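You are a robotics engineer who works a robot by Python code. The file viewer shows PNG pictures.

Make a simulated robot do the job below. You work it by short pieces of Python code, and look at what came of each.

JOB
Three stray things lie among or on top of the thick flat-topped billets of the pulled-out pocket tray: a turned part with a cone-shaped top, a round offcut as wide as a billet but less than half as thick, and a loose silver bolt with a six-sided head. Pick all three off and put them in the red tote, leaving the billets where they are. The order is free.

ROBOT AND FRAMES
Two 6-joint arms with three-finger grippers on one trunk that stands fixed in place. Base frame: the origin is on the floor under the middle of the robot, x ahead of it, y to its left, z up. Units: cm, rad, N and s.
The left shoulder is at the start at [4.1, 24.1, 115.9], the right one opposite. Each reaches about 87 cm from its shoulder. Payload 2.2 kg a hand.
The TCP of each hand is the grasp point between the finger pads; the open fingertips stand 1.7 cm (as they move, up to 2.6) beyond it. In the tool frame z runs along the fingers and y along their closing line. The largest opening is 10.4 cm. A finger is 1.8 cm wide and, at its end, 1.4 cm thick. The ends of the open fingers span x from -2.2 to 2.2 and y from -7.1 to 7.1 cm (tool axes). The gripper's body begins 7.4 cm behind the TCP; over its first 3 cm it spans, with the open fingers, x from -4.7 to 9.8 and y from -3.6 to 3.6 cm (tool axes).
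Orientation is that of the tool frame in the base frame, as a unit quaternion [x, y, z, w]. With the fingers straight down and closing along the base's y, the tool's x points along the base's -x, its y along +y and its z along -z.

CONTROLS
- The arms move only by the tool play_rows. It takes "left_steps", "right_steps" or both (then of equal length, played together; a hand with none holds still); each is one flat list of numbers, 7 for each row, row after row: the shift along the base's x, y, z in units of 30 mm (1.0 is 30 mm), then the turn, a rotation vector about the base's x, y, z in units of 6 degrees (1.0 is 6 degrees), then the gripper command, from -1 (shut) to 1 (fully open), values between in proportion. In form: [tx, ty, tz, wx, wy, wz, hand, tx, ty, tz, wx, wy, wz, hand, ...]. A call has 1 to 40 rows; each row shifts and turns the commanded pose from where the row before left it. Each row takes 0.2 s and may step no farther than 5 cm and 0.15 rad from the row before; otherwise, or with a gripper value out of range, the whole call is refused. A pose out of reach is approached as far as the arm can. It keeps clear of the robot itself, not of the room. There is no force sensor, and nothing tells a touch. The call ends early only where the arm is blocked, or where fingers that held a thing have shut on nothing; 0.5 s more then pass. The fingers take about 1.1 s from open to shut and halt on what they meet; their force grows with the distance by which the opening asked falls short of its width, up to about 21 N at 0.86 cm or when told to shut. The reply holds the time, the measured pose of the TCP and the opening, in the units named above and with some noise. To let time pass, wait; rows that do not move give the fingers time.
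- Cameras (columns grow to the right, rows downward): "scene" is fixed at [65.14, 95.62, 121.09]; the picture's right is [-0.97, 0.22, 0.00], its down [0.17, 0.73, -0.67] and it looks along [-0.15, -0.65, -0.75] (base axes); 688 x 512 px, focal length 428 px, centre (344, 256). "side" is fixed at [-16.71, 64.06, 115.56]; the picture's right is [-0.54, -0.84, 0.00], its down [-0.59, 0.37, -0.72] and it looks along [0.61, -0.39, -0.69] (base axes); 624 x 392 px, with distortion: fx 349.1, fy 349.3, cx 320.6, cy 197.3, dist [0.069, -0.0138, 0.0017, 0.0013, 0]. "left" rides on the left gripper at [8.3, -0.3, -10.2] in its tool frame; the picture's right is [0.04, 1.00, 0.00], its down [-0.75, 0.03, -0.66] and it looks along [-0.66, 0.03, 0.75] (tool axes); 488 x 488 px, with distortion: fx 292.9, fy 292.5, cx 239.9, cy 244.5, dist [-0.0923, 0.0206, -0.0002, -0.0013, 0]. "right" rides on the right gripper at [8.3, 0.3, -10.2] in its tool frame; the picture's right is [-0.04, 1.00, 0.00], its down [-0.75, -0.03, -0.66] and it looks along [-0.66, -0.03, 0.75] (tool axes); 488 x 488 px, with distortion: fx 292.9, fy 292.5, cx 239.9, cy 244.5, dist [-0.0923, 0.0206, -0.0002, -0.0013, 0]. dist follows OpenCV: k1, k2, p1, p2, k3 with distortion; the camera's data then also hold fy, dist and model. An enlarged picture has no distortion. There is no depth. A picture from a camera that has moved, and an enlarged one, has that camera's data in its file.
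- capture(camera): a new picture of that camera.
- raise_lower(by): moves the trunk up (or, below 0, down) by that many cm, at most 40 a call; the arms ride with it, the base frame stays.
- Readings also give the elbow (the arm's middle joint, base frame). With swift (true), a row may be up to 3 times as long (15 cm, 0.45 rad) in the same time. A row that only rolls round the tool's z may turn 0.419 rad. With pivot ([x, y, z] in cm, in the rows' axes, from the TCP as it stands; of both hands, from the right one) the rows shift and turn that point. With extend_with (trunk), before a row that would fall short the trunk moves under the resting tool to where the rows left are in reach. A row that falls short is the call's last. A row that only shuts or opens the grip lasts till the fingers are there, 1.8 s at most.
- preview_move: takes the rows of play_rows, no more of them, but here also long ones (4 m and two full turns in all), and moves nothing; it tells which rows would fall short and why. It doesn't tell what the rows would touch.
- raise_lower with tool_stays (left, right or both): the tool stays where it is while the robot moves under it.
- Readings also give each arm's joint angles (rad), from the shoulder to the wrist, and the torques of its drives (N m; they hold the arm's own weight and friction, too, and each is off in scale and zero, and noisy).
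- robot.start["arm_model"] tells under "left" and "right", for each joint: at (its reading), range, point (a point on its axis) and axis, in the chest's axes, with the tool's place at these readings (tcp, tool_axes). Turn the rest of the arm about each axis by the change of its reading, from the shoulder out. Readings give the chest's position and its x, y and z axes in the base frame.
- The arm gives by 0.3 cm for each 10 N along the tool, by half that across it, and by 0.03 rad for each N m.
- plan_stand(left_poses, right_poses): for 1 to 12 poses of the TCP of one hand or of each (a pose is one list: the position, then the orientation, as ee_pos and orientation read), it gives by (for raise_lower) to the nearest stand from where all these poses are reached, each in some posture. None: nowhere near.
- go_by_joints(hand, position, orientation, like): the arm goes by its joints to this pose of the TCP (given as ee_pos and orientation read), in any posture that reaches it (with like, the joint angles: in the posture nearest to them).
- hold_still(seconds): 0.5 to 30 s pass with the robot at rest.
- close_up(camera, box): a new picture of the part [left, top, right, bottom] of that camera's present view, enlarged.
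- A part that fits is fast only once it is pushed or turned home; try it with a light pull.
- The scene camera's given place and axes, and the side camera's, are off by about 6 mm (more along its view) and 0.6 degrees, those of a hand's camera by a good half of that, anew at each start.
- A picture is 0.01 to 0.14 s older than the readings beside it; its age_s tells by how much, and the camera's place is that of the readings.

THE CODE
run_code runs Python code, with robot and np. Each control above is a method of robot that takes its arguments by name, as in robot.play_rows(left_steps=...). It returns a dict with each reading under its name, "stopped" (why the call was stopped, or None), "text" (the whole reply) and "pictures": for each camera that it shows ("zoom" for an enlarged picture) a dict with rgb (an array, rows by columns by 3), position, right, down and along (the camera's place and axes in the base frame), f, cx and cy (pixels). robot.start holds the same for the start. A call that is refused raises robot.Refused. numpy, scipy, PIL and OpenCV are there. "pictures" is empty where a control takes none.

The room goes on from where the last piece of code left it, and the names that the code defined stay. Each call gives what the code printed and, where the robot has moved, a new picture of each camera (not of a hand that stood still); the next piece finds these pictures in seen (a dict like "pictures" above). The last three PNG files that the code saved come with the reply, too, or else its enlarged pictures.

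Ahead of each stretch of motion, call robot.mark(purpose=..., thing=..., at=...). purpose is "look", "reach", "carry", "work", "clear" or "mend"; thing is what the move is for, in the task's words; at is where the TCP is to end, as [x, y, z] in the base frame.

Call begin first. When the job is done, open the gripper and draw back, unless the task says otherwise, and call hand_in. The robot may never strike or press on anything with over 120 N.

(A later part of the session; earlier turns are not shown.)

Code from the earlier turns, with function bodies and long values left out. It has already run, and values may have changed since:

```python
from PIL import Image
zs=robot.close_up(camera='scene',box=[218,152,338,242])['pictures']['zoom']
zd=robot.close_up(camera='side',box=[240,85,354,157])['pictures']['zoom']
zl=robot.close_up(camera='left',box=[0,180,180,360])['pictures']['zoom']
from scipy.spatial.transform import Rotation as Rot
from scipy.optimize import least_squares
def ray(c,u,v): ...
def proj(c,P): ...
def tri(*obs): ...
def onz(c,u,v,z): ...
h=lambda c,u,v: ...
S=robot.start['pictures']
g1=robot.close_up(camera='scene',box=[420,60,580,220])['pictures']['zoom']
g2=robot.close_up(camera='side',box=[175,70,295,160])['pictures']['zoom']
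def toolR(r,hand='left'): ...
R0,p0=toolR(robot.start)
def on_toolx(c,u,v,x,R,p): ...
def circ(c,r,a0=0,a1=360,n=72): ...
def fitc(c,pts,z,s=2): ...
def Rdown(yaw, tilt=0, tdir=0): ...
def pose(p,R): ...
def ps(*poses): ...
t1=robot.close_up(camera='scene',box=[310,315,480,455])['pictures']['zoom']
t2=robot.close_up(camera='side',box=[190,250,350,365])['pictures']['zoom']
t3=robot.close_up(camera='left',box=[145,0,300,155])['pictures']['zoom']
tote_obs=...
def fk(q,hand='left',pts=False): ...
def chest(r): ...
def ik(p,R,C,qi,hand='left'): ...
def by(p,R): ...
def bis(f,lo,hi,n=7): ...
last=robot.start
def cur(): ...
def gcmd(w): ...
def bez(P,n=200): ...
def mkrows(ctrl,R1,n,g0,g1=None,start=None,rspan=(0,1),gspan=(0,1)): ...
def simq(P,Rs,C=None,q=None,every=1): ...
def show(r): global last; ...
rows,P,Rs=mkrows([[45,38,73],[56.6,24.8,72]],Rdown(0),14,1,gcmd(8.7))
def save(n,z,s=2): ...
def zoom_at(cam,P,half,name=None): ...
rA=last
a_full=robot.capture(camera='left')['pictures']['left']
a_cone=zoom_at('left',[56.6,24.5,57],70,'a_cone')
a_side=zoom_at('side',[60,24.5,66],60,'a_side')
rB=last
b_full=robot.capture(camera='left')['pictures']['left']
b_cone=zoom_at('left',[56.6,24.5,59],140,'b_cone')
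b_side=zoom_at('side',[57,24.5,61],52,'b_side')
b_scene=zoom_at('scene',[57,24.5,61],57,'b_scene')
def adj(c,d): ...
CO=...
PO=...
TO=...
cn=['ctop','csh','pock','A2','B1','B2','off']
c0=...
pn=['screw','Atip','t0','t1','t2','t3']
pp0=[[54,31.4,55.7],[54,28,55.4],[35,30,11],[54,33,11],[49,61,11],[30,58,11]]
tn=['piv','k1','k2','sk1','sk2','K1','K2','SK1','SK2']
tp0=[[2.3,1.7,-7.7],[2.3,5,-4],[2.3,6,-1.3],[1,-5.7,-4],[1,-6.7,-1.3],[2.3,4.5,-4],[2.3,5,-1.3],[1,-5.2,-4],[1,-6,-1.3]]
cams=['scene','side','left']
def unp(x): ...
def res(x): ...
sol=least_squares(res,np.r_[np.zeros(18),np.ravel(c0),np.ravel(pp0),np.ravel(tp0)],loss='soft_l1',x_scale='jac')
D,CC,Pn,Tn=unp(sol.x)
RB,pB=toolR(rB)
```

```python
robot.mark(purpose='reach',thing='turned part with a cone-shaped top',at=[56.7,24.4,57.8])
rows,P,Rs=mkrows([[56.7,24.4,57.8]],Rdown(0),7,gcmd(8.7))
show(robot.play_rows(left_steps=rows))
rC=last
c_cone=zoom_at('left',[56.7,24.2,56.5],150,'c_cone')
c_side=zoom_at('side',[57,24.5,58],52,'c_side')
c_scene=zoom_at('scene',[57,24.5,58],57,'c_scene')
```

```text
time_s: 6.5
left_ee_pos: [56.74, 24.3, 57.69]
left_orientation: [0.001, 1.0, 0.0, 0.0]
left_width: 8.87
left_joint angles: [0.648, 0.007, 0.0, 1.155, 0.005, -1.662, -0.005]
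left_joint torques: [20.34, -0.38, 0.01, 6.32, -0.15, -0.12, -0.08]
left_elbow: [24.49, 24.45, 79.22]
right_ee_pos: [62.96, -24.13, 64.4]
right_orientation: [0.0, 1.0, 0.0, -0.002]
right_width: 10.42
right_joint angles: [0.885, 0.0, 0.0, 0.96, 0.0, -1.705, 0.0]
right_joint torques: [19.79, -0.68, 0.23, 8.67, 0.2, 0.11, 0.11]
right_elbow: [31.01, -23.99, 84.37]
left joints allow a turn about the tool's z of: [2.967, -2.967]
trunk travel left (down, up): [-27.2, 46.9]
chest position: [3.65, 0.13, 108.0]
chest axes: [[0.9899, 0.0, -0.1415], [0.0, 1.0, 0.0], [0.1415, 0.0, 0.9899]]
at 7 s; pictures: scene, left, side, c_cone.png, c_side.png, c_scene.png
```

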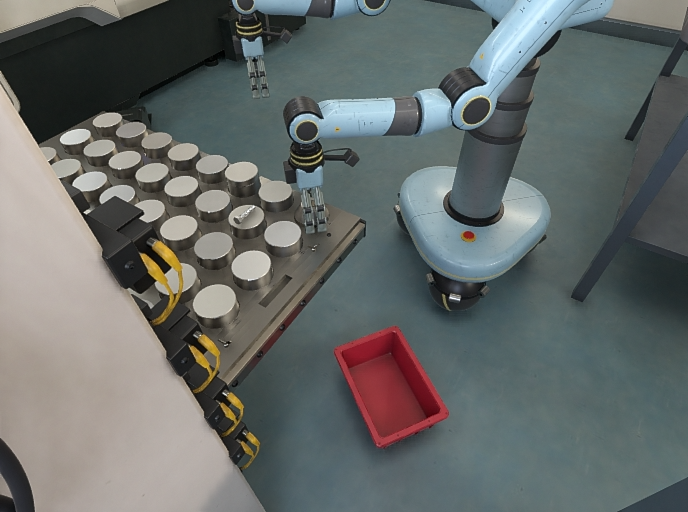

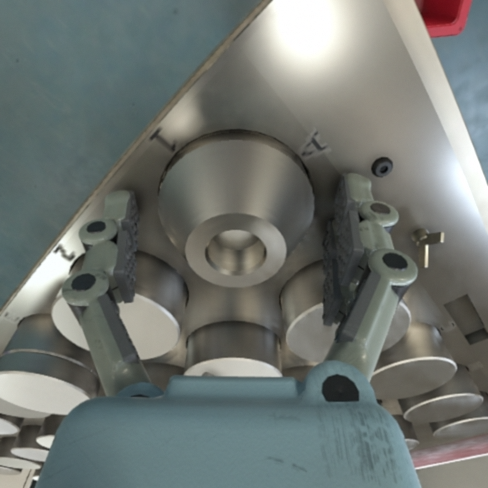

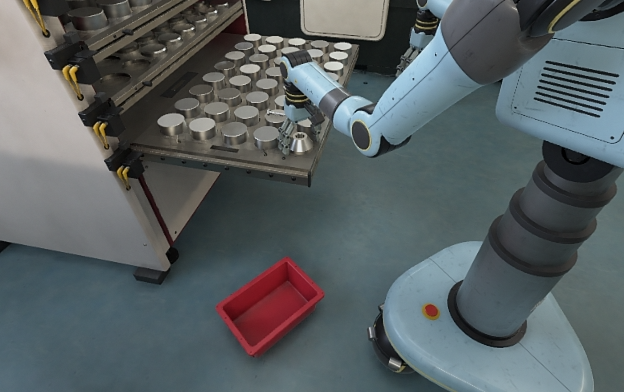

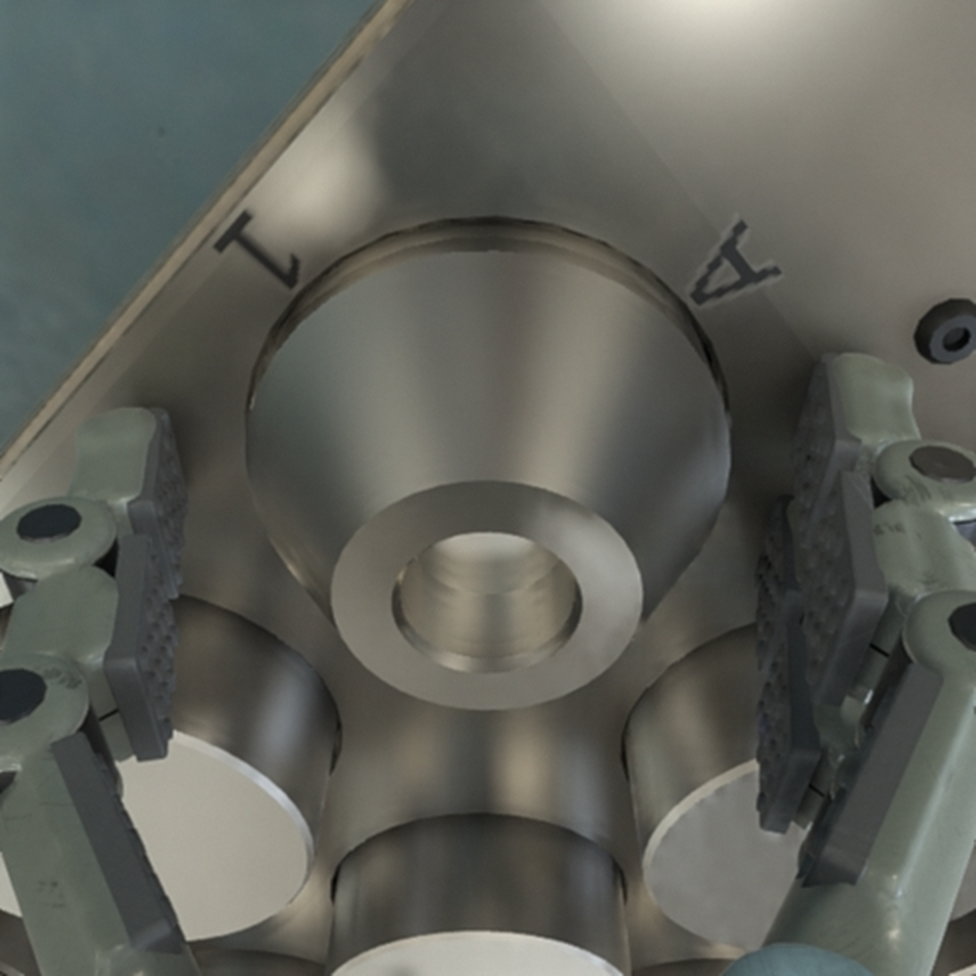

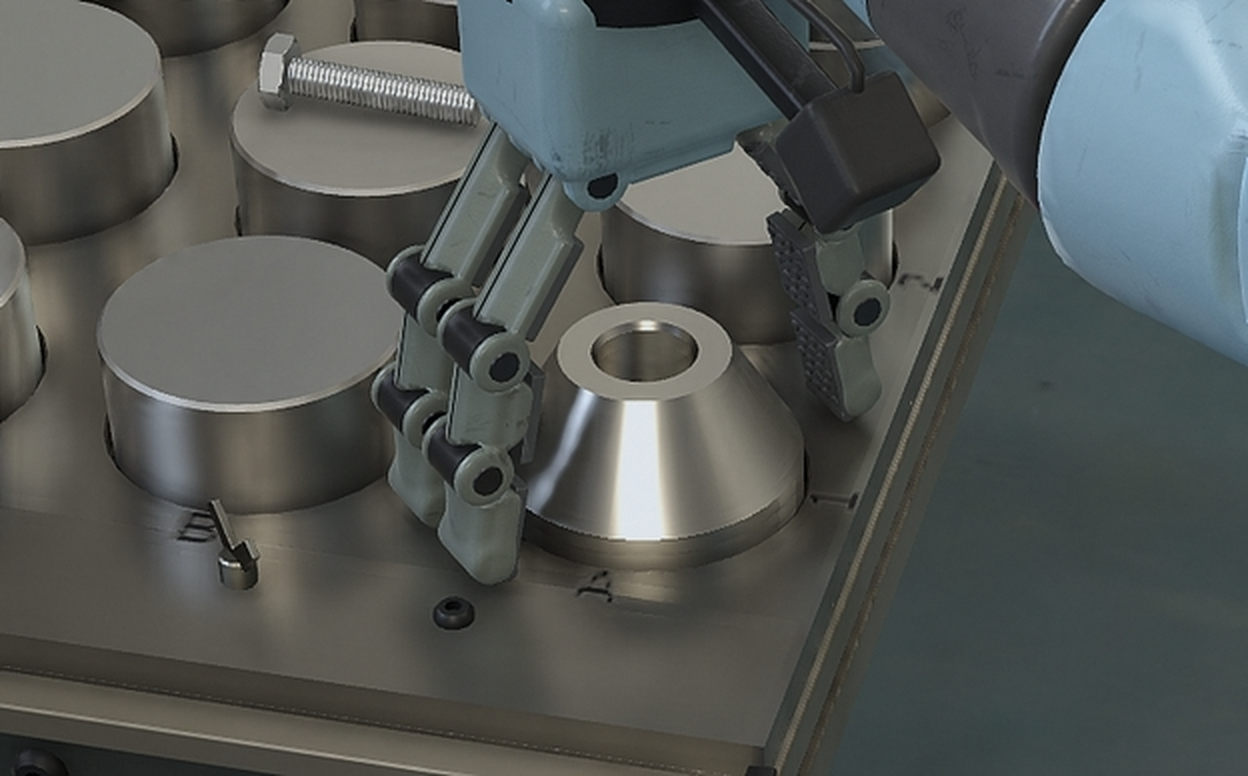

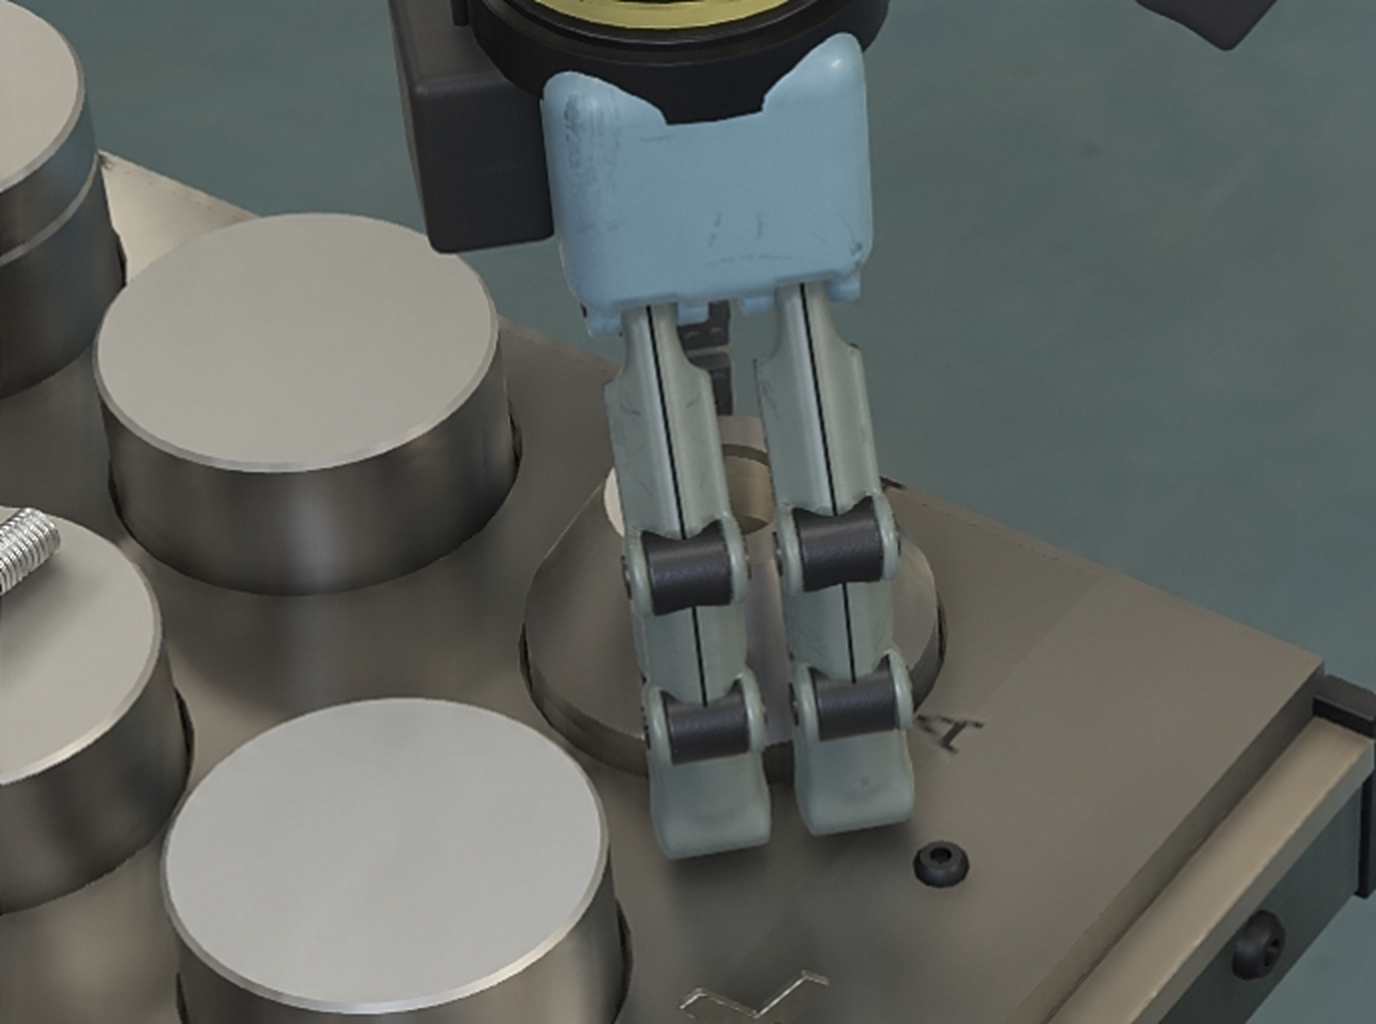

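```python
show(robot.play_rows(left_steps=[0,0,0,0,0,0,-1]))
d_cone=zoom_at('left',[56.7,24.2,56.5],150,'c_cone')
d_side=zoom_at('side',[57,24.5,58],52,'c_side')
```

```text
time_s: 7.7
left_ee_pos: [56.7, 24.48, 57.81]
left_orientation: [0.001, 1.0, 0.0, 0.0]
left_width: 7.15
left_joint angles: [0.648, 0.007, 0.0, 1.159, 0.007, -1.663, -0.005]
left_joint torques: [18.99, 0.51, 0.11, 5.46, -0.19, 0.13, -0.09]
left_elbow: [24.49, 24.45, 79.22]
right_ee_pos: [62.94, -24.14, 64.41]
right_orientation: [0.0, 1.0, 0.0, -0.002]
right_width: 10.42
right_joint angles: [0.885, 0.0, 0.0, 0.958, 0.0, -1.705, 0.0]
right_joint torques: [19.66, -1.03, 0.37, 8.74, 0.17, 0.13, 0.1]
right_elbow: [31.01, -23.99, 84.37]
left joints allow a turn about the tool's z of: [2.967, -2.967]
trunk travel left (down, up): [-27.2, 46.9]
chest position: [3.61, 0.12, 108.0]
chest axes: [[0.99, 0.0001, -0.1411], [-0.0001, 1.0, 0.0001], [0.1411, -0.0001, 0.99]]
at 8 s; pictures: scene, left, side, c_cone.png, c_side.png
```

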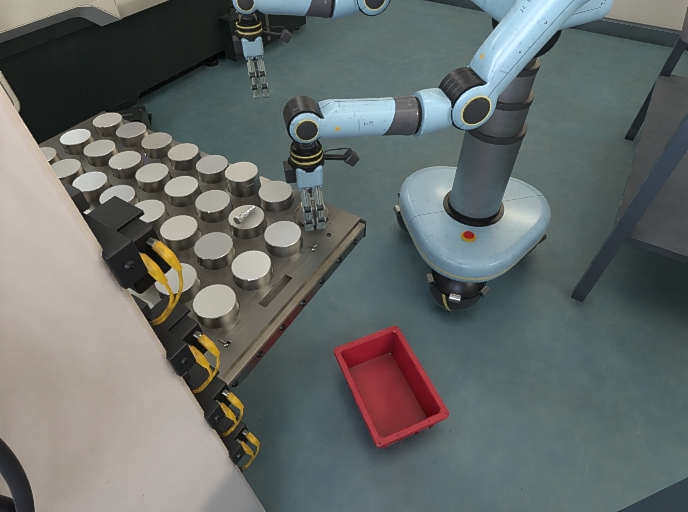

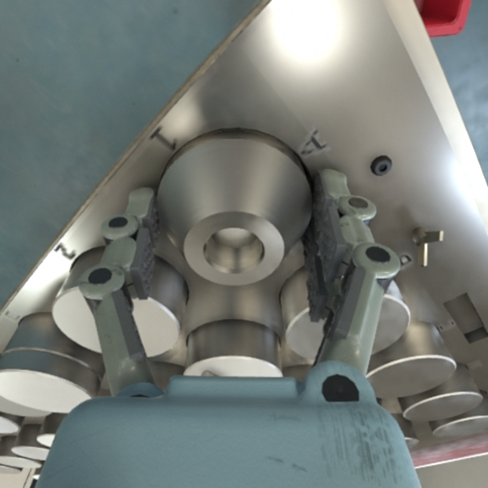

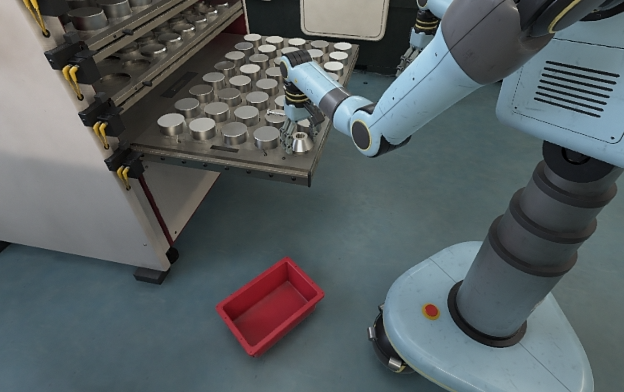

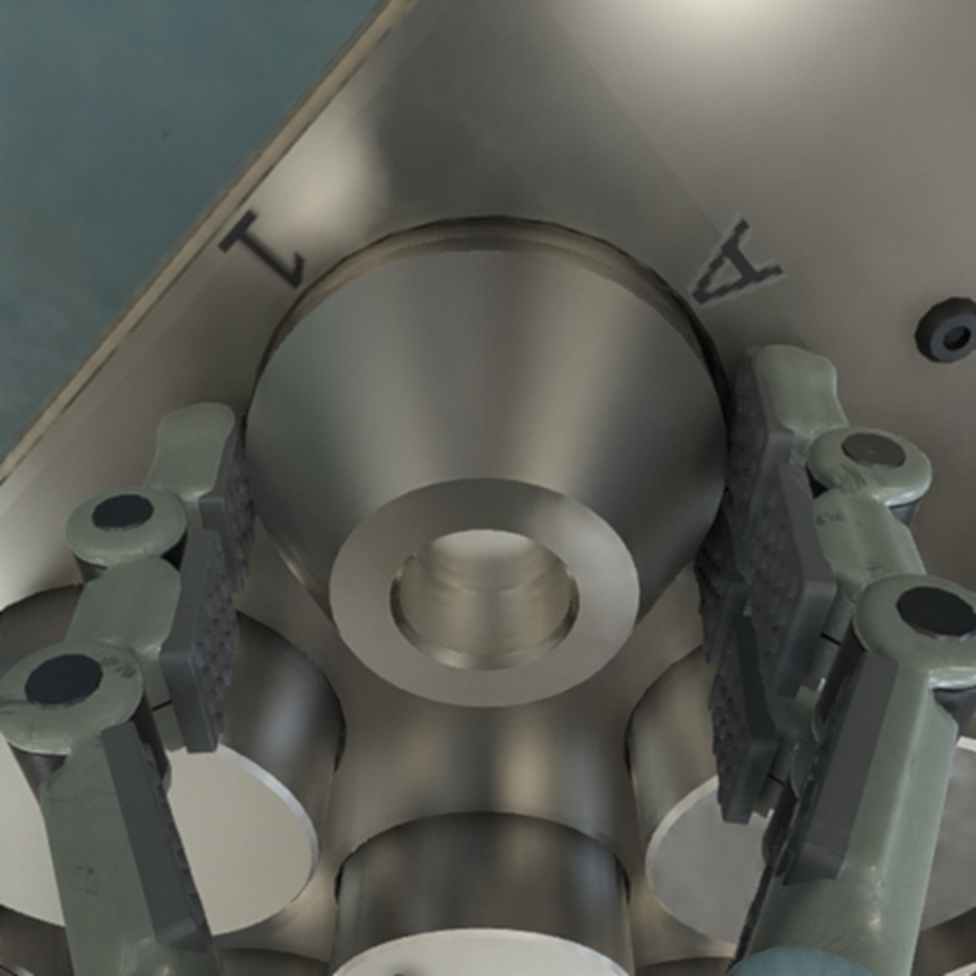

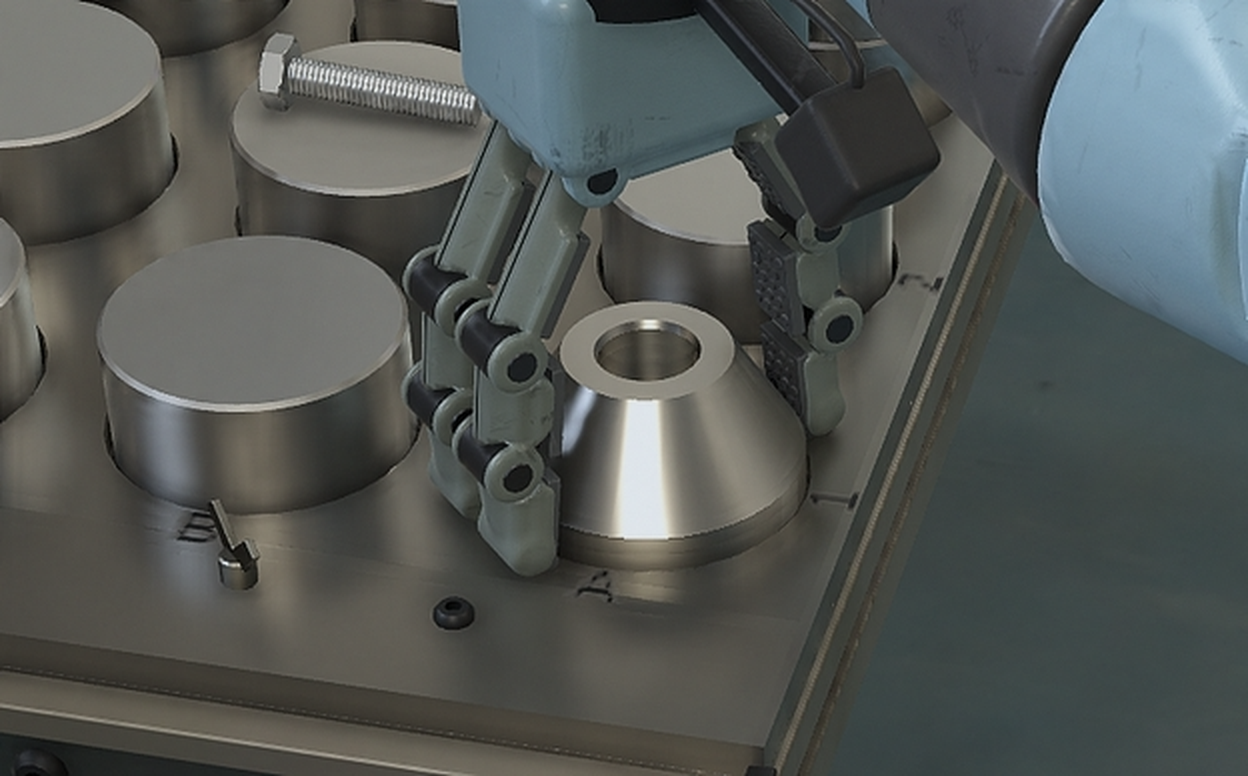

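```python
robot.mark(purpose='carry',thing='turned part with a cone-shaped top',at=[42.7,40.2,4.0])
p,_=cur()
rows,P,Rs=mkrows([p+[0,0,4.5]],None,8,-1)
show(robot.play_rows(left_steps=rows))
rE=last
e_cone=zoom_at('left',cur()[0]+[0,-.2,-1.3],150,'c_cone')
e_side=zoom_at('side',[57,24.5,58],52,'c_side')
e_scene=zoom_at('scene',[57,24.5,58],57,'c_scene')
```

```text
time_s: 9.5
left_ee_pos: [56.75, 24.58, 62.13]
left_orientation: [0.001, 1.0, 0.0, 0.001]
left_width: 7.15
left_joint angles: [0.653, 0.01, 0.0, 1.285, 0.009, -1.794, -0.005]
left_joint torques: [22.19, 0.15, -0.15, 6.19, -0.22, -0.12, -0.16]
left_elbow: [25.36, 24.22, 79.15]
right_ee_pos: [62.98, -24.12, 64.39]
right_orientation: [0.0, 1.0, 0.0, -0.002]
right_width: 10.42
right_joint angles: [0.885, 0.0, 0.0, 0.96, 0.0, -1.705, 0.0]
right_joint torques: [19.87, -0.64, 0.16, 8.64, 0.2, 0.12, 0.11]
right_elbow: [31.01, -23.99, 84.37]
left joints allow a turn about the tool's z of: [2.967, -2.967]
trunk travel left (down, up): [-27.2, 46.9]
chest position: [3.66, 0.14, 108.0]
chest axes: [[0.9899, 0.0, -0.1417], [0.0, 1.0, -0.0001], [0.1417, 0.0001, 0.9899]]
at 10 s; pictures: scene, left, side, c_cone.png, c_side.png, c_scene.png
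```

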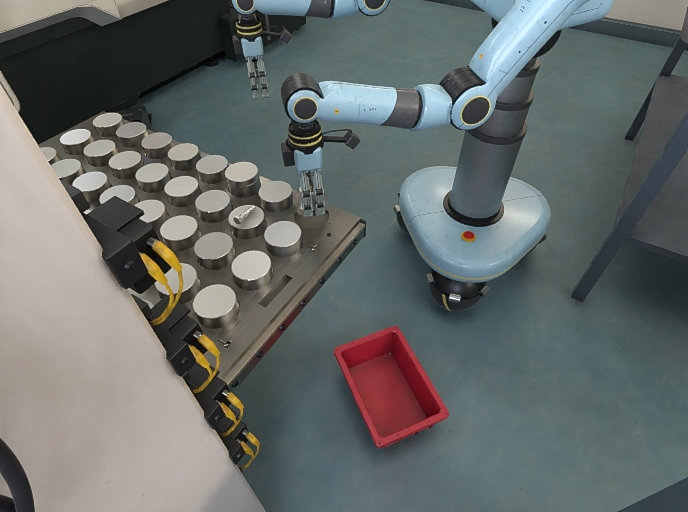

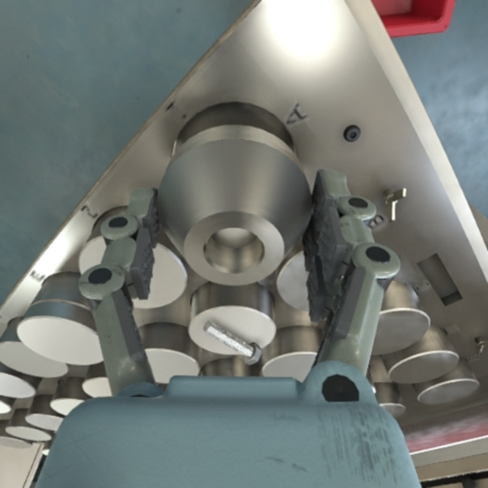

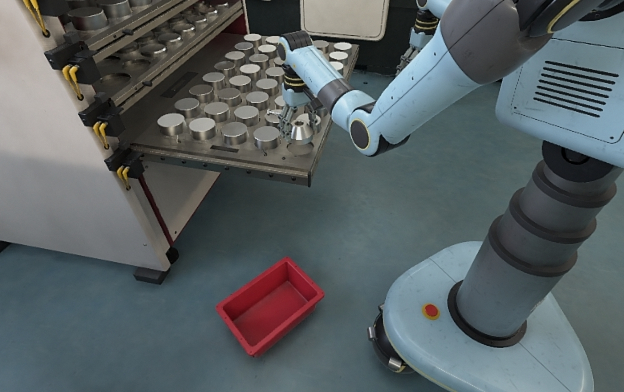

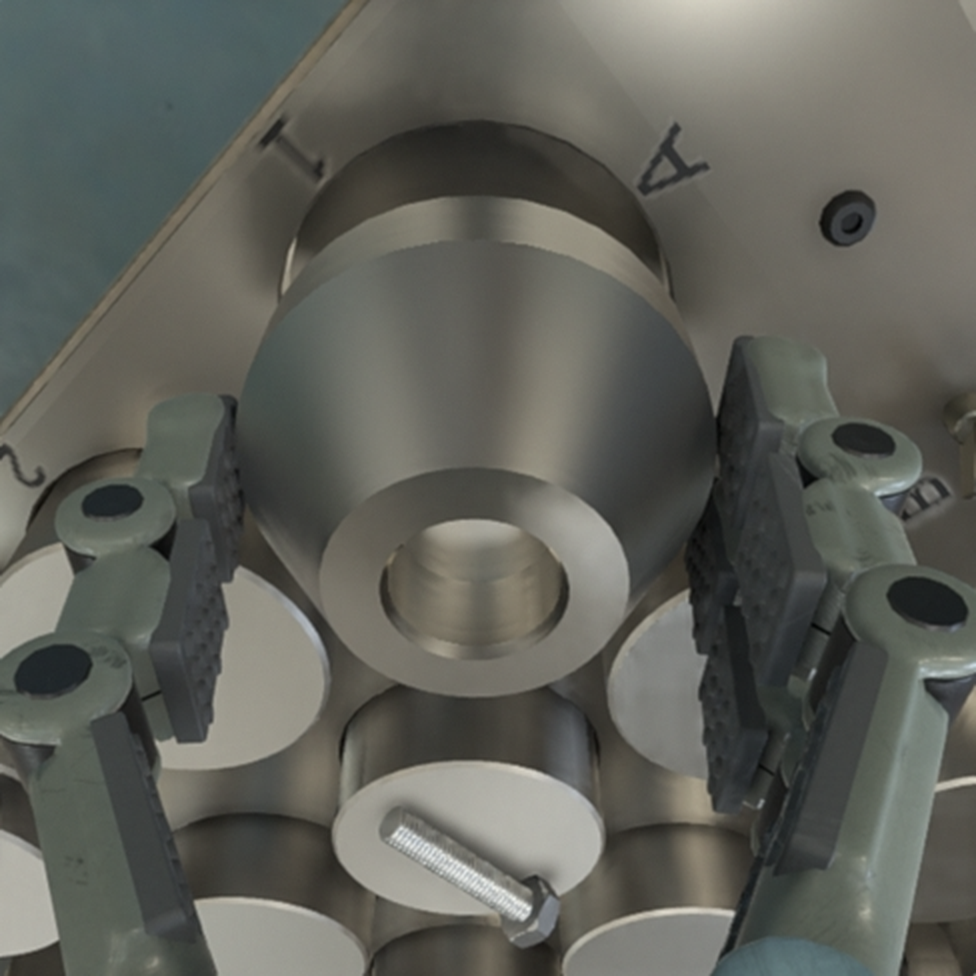

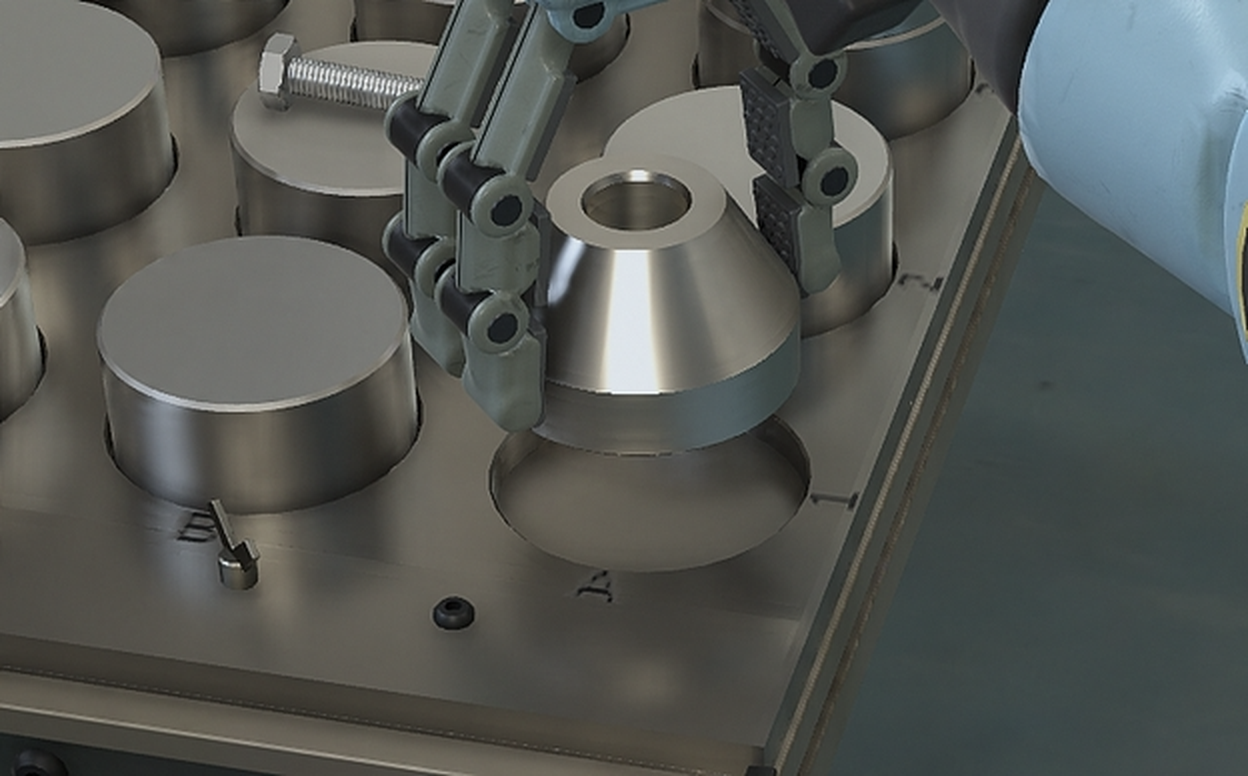

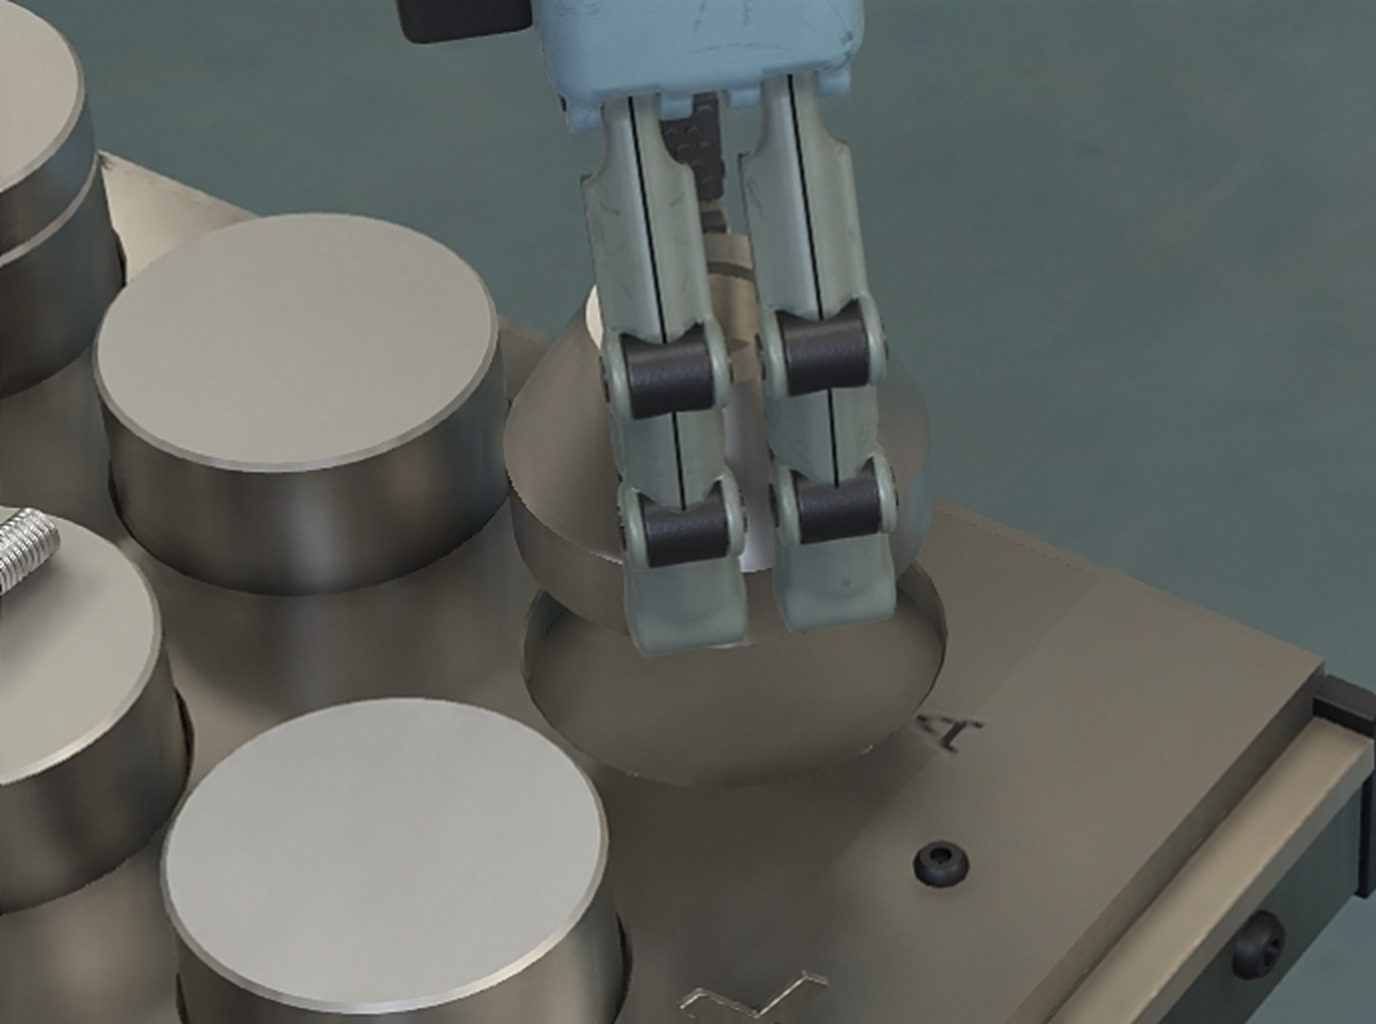

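```python
print('cam corner',[on_ for on_ in [(lambda o,d:(R0.T@(o-p0))+(R0.T@d)*((1.0-(R0.T@(o-p0))[1])/(R0.T@d)[1]))(*ray(adj(g1,D['scene']),u/2,v/2)) for u,v in ((1033,268),(1127,180))]])
TC=np.mean([Pn['t%d'%i] for i in range(4)],0);eS=np.array([-.173,.985,0]);eT=np.array([.985,.173,0])
def tote(s,t,z): return np.r_[(TC+s*eS+t*eT)[:2],z]
rows,P,Rs=mkrows([[50,30,64],[44.1,41,64],tote(-4.7,1.5,49)],Rdown(0),15,-1)
q=simq(P,Rs)
print(robot.preview_move(left_steps=rows)['text'])
Clow=(np.array([12.9,0.1,80.8]),Rot.from_euler('y',0.6).as_matrix())
simq([tote(-4.7,1.5,22),tote(-4.7,1.5,4.4)],[Rdown(0)]*2,Clow,q)
print('tray corner',onz(adj(b_scene,D['scene']),1335/2,796/2,55.1))
```

```text
cam corner [array([  8.54,   1.  , -10.02]), array([  9.95,   1.  , -11.74])]
[56.75 24.58 62.13] [ 0.66  0.01  1.28  0.01 -1.79 -0.  ] 0.0 elbow [25.14 24.49 79.38]
[56.5  24.78 62.2 ] [ 0.65  0.01  1.29  0.01 -1.8  -0.01] 0.0 elbow [24.92 24.64 79.23]
[55.79 25.39 62.38] [ 0.63  0.03  1.33  0.02 -1.82 -0.01] 0.0 elbow [24.29 25.12 78.83]
[54.68 26.43 62.64] [ 0.59  0.05  1.39  0.05 -1.84 -0.01] 0.0 elbow [23.32 25.99 78.26]
[53.25 27.91 62.88] [ 0.55  0.09  1.46  0.09 -1.87 -0.01] 0.0 elbow [22.07 27.32 77.65]
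[51.62 29.8  62.98] [ 0.51  0.14  1.52  0.14 -1.89 -0.01] 0.0 elbow [20.57 29.15 77.11]
[49.88 32.02 62.78] [ 0.46  0.21  1.58  0.21 -1.89  0.  ] 0.0 elbow [18.87 31.43 76.78]
[48.17 34.41 62.08] [ 0.4   0.29  1.61  0.29 -1.87  0.01] 0.0 elbow [17.02 33.92 76.72]
[46.65 36.71 60.7 ] [ 0.35  0.35  1.61  0.36 -1.82  0.01] 0.0 elbow [15.22 36.13 76.88]
[45.48 38.58 58.64] [ 0.31  0.4   1.58  0.4  -1.75  0.  ] 0.0 elbow [13.79 37.56 77.05]
[44.74 39.83 56.23] [ 0.28  0.41  1.53  0.41 -1.67 -0.02] 0.0 elbow [12.96 38.06 77.06]
[44.34 40.51 53.86] [ 0.27  0.41  1.46  0.41 -1.6  -0.04] 0.0 elbow [12.68 37.93 76.94]
[44.16 40.83 51.82] [ 0.27  0.4   1.4   0.39 -1.54 -0.07] 0.0 elbow [12.73 37.55 76.78]
[44.1  40.94 50.28] [ 0.28  0.39  1.34  0.38 -1.5  -0.08] 0.0 elbow [12.93 37.15 76.66]
[44.08 40.97 49.32] [ 0.28  0.38  1.31  0.37 -1.47 -0.1 ] 0.0 elbow [13.11 36.87 76.59]
[44.08 40.97 49.  ] [ 0.29  0.37  1.3   0.37 -1.46 -0.1 ] 0.0 elbow [13.18 36.77 76.57]
every row is in reach
[44.08 40.97 22.  ] [ 0.44  0.49  1.62  0.49 -1.46  0.02] 0.0 elbow [12.86 40.33 49.32]
[44.08 40.97  4.4 ] [ 0.74  0.28  0.72  0.36 -0.9  -0.27] 0.0 elbow [22.14 33.78 47.51]
tray corner [46.19 27.35 55.1 ]
at 10 s; pictures: scene, side
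```

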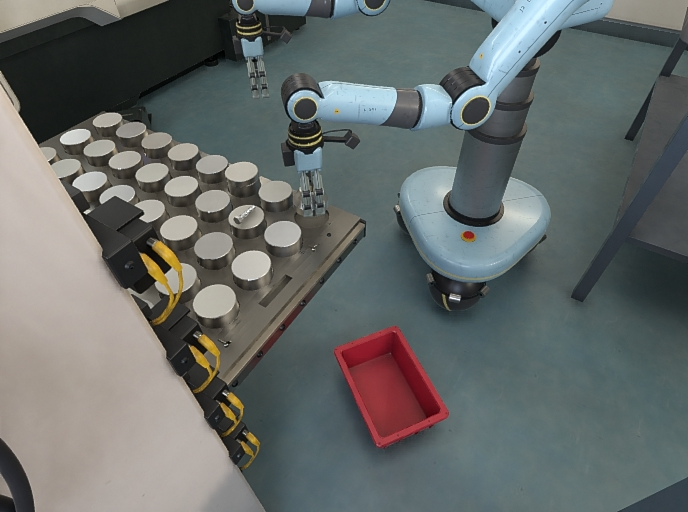

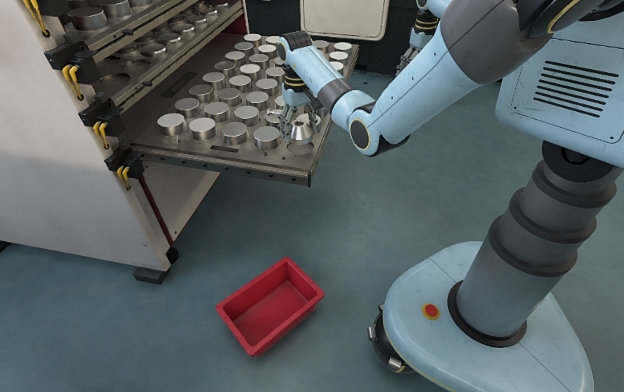

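```python
sc=adj(S['scene'],D['scene']);sd=adj(S['side'],D['side']);sl=adj(S['left'],D['left'])
print(tri((sc,366,224),(sd,309,176)),tri((sc,365,236),(sd,309,187),(sl,101,151)))
print(onz(sc,232,383,54),onz(sd,135,150,54))
rows,P,Rs=mkrows([[49,30,64],[41,42.5,64],[41,42.5,47]],Rdown(0),16,-1)
q=simq(P,Rs)
print([round(((p[1]-p[0])+15.8)/2**.5,1) for p in P])
print(robot.preview_move(left_steps=rows)['text'])
```

```text
(array([45.16, 28.12, 53.87]), array([0.07, 0.07])) (array([45.23, 28.09, 49.92]), array([0.03, 0.06, 0.05]))
[76.34 60.01 54.  ] [80.71 64.9  54.  ]
[56.75 24.58 62.13] [ 0.66  0.01  1.28  0.01 -1.79 -0.  ] 0.0 elbow [25.14 24.49 79.38]
[56.49 24.76 62.19] [ 0.65  0.01  1.29  0.01 -1.8  -0.01] 0.0 elbow [24.91 24.63 79.22]
[55.73 25.33 62.36] [ 0.62  0.02  1.33  0.02 -1.82 -0.01] 0.0 elbow [24.24 25.08 78.79]
[54.54 26.31 62.6 ] [ 0.59  0.05  1.4   0.05 -1.84 -0.01] 0.0 elbow [23.19 25.89 78.17]
[52.98 27.7  62.83] [ 0.54  0.09  1.47  0.08 -1.87 -0.01] 0.0 elbow [21.81 27.17 77.5 ]
[51.17 29.51 62.94] [ 0.49  0.14  1.54  0.14 -1.89 -0.01] 0.0 elbow [20.17 28.97 76.89]
[49.2  31.66 62.81] [ 0.44  0.21  1.61  0.21 -1.9   0.01] 0.0 elbow [18.26 31.29 76.49]
[47.19 34.04 62.27] [ 0.37  0.29  1.66  0.29 -1.89  0.02] 0.0 elbow [16.14 33.96 76.42]
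[45.28 36.47 61.14] [ 0.31  0.37  1.68  0.38 -1.84  0.04] 0.0 elbow [13.94 36.61 76.7 ]
[43.64 38.67 59.33] [ 0.25  0.43  1.67  0.44 -1.76  0.04] 0.0 elbow [11.99 38.67 77.12]
[42.43 40.38 56.96] [ 0.21  0.47  1.62  0.47 -1.68  0.02] 0.0 elbow [10.61 39.73 77.39]
[41.67 41.48 54.37] [ 0.18  0.47  1.56  0.47 -1.6  -0.01] 0.0 elbow [ 9.93 39.88 77.36]
[41.27 42.09 51.92] [ 0.18  0.46  1.48  0.46 -1.53 -0.04] 0.0 elbow [ 9.8  39.5  77.15]
[41.08 42.37 49.84] [ 0.19  0.44  1.41  0.45 -1.47 -0.07] 0.0 elbow [ 9.99 38.96 76.91]
[41.02 42.48 48.29] [ 0.19  0.43  1.36  0.43 -1.43 -0.09] 0.0 elbow [10.28 38.46 76.72]
[41.   42.5  47.32] [ 0.2   0.42  1.32  0.42 -1.4  -0.1 ] 0.0 elbow [10.53 38.12 76.61]
[41.  42.5 47. ] [ 0.2   0.41  1.31  0.42 -1.39 -0.11] 0.0 elbow [10.63 38.01 76.57]
[np.float64(-11.6), np.float64(-11.3), np.float64(-10.3), np.float64(-8.8), np.float64(-6.7), np.float64(-4.1), np.float64(-1.2), np.float64(1.9), np.float64(4.9), np.float64(7.7), np.float64(9.7), np.float64(11.0), np.float64(11.8), np.float64(12.1), np.float64(12.2), np.float64(12.2), np.float64(12.2)]
every row is in reach
at 10 s; pictures: scene, side
```

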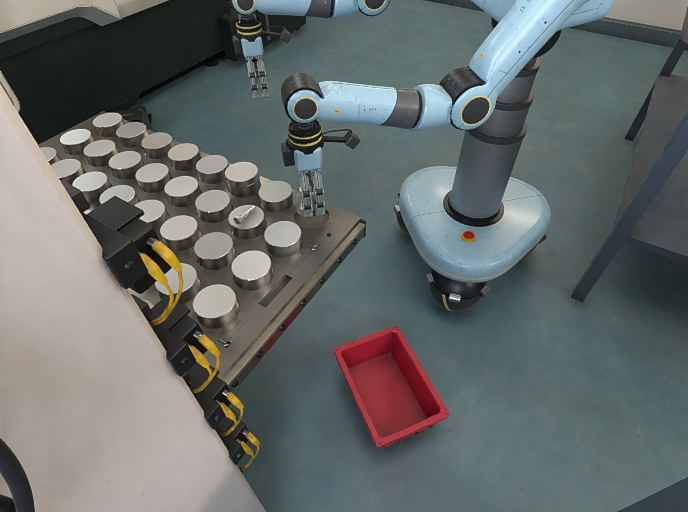

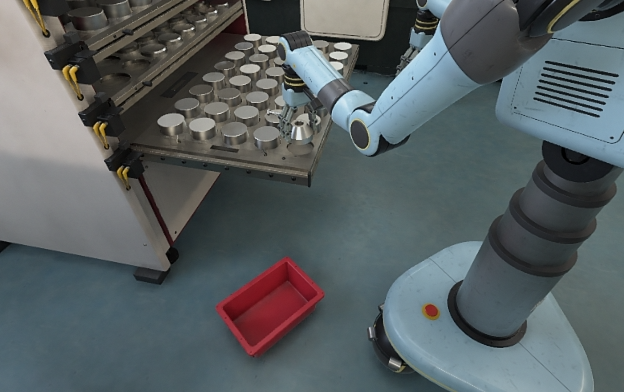

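```python
robot.mark(purpose='carry',thing='turned part with a cone-shaped top',at=[44.1,41.0,4.4])
r=robot.play_rows(left_steps=rows);last=r;print(r['stopped'],r['left_ee_pos'],r['left_width'])
if r['stopped'] is None and r['left_width']>6.8:
    show(robot.raise_lower(by=-27.2))
rF=last
f_full=robot.capture(camera='left')['pictures']['left'];save('f_full',f_full)
f_scene=zoom_at('scene',[42,44,14],100,'f_scene')
```

```text
None [41.03, 42.48, 47.05] 7.15
time_s: 17.1
left_ee_pos: [40.93, 42.5, 20.0]
left_orientation: [-0.003, 1.0, -0.001, -0.004]
left_width: 7.15
left_joint angles: [0.274, 0.522, 0.0, 1.588, 0.522, -1.374, 0.016]
left_joint torques: [7.42, 14.81, 0.15, 5.42, -0.25, -0.02, -0.16]
left_elbow: [10.73, 40.96, 50.35]
right_ee_pos: [62.8, -24.17, 37.17]
right_orientation: [0.0, 1.0, -0.001, 0.0]
right_width: 10.42
right_joint angles: [0.953, 0.0, 0.0, 1.463, -0.002, -1.922, 0.0]
right_joint torques: [15.29, -1.3, 0.43, 8.69, 0.15, 0.19, 0.09]
right_elbow: [32.1, -24.1, 50.27]
trunk travel left (down, up): [0.0, 74.1]
chest position: [12.24, 0.04, 80.77]
chest axes: [[0.881, -0.0002, -0.4731], [0.0, 1.0, -0.0003], [0.4731, 0.0003, 0.881]]
at 17 s; pictures: scene, right, left, side, f_full.png, f_scene.png
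```

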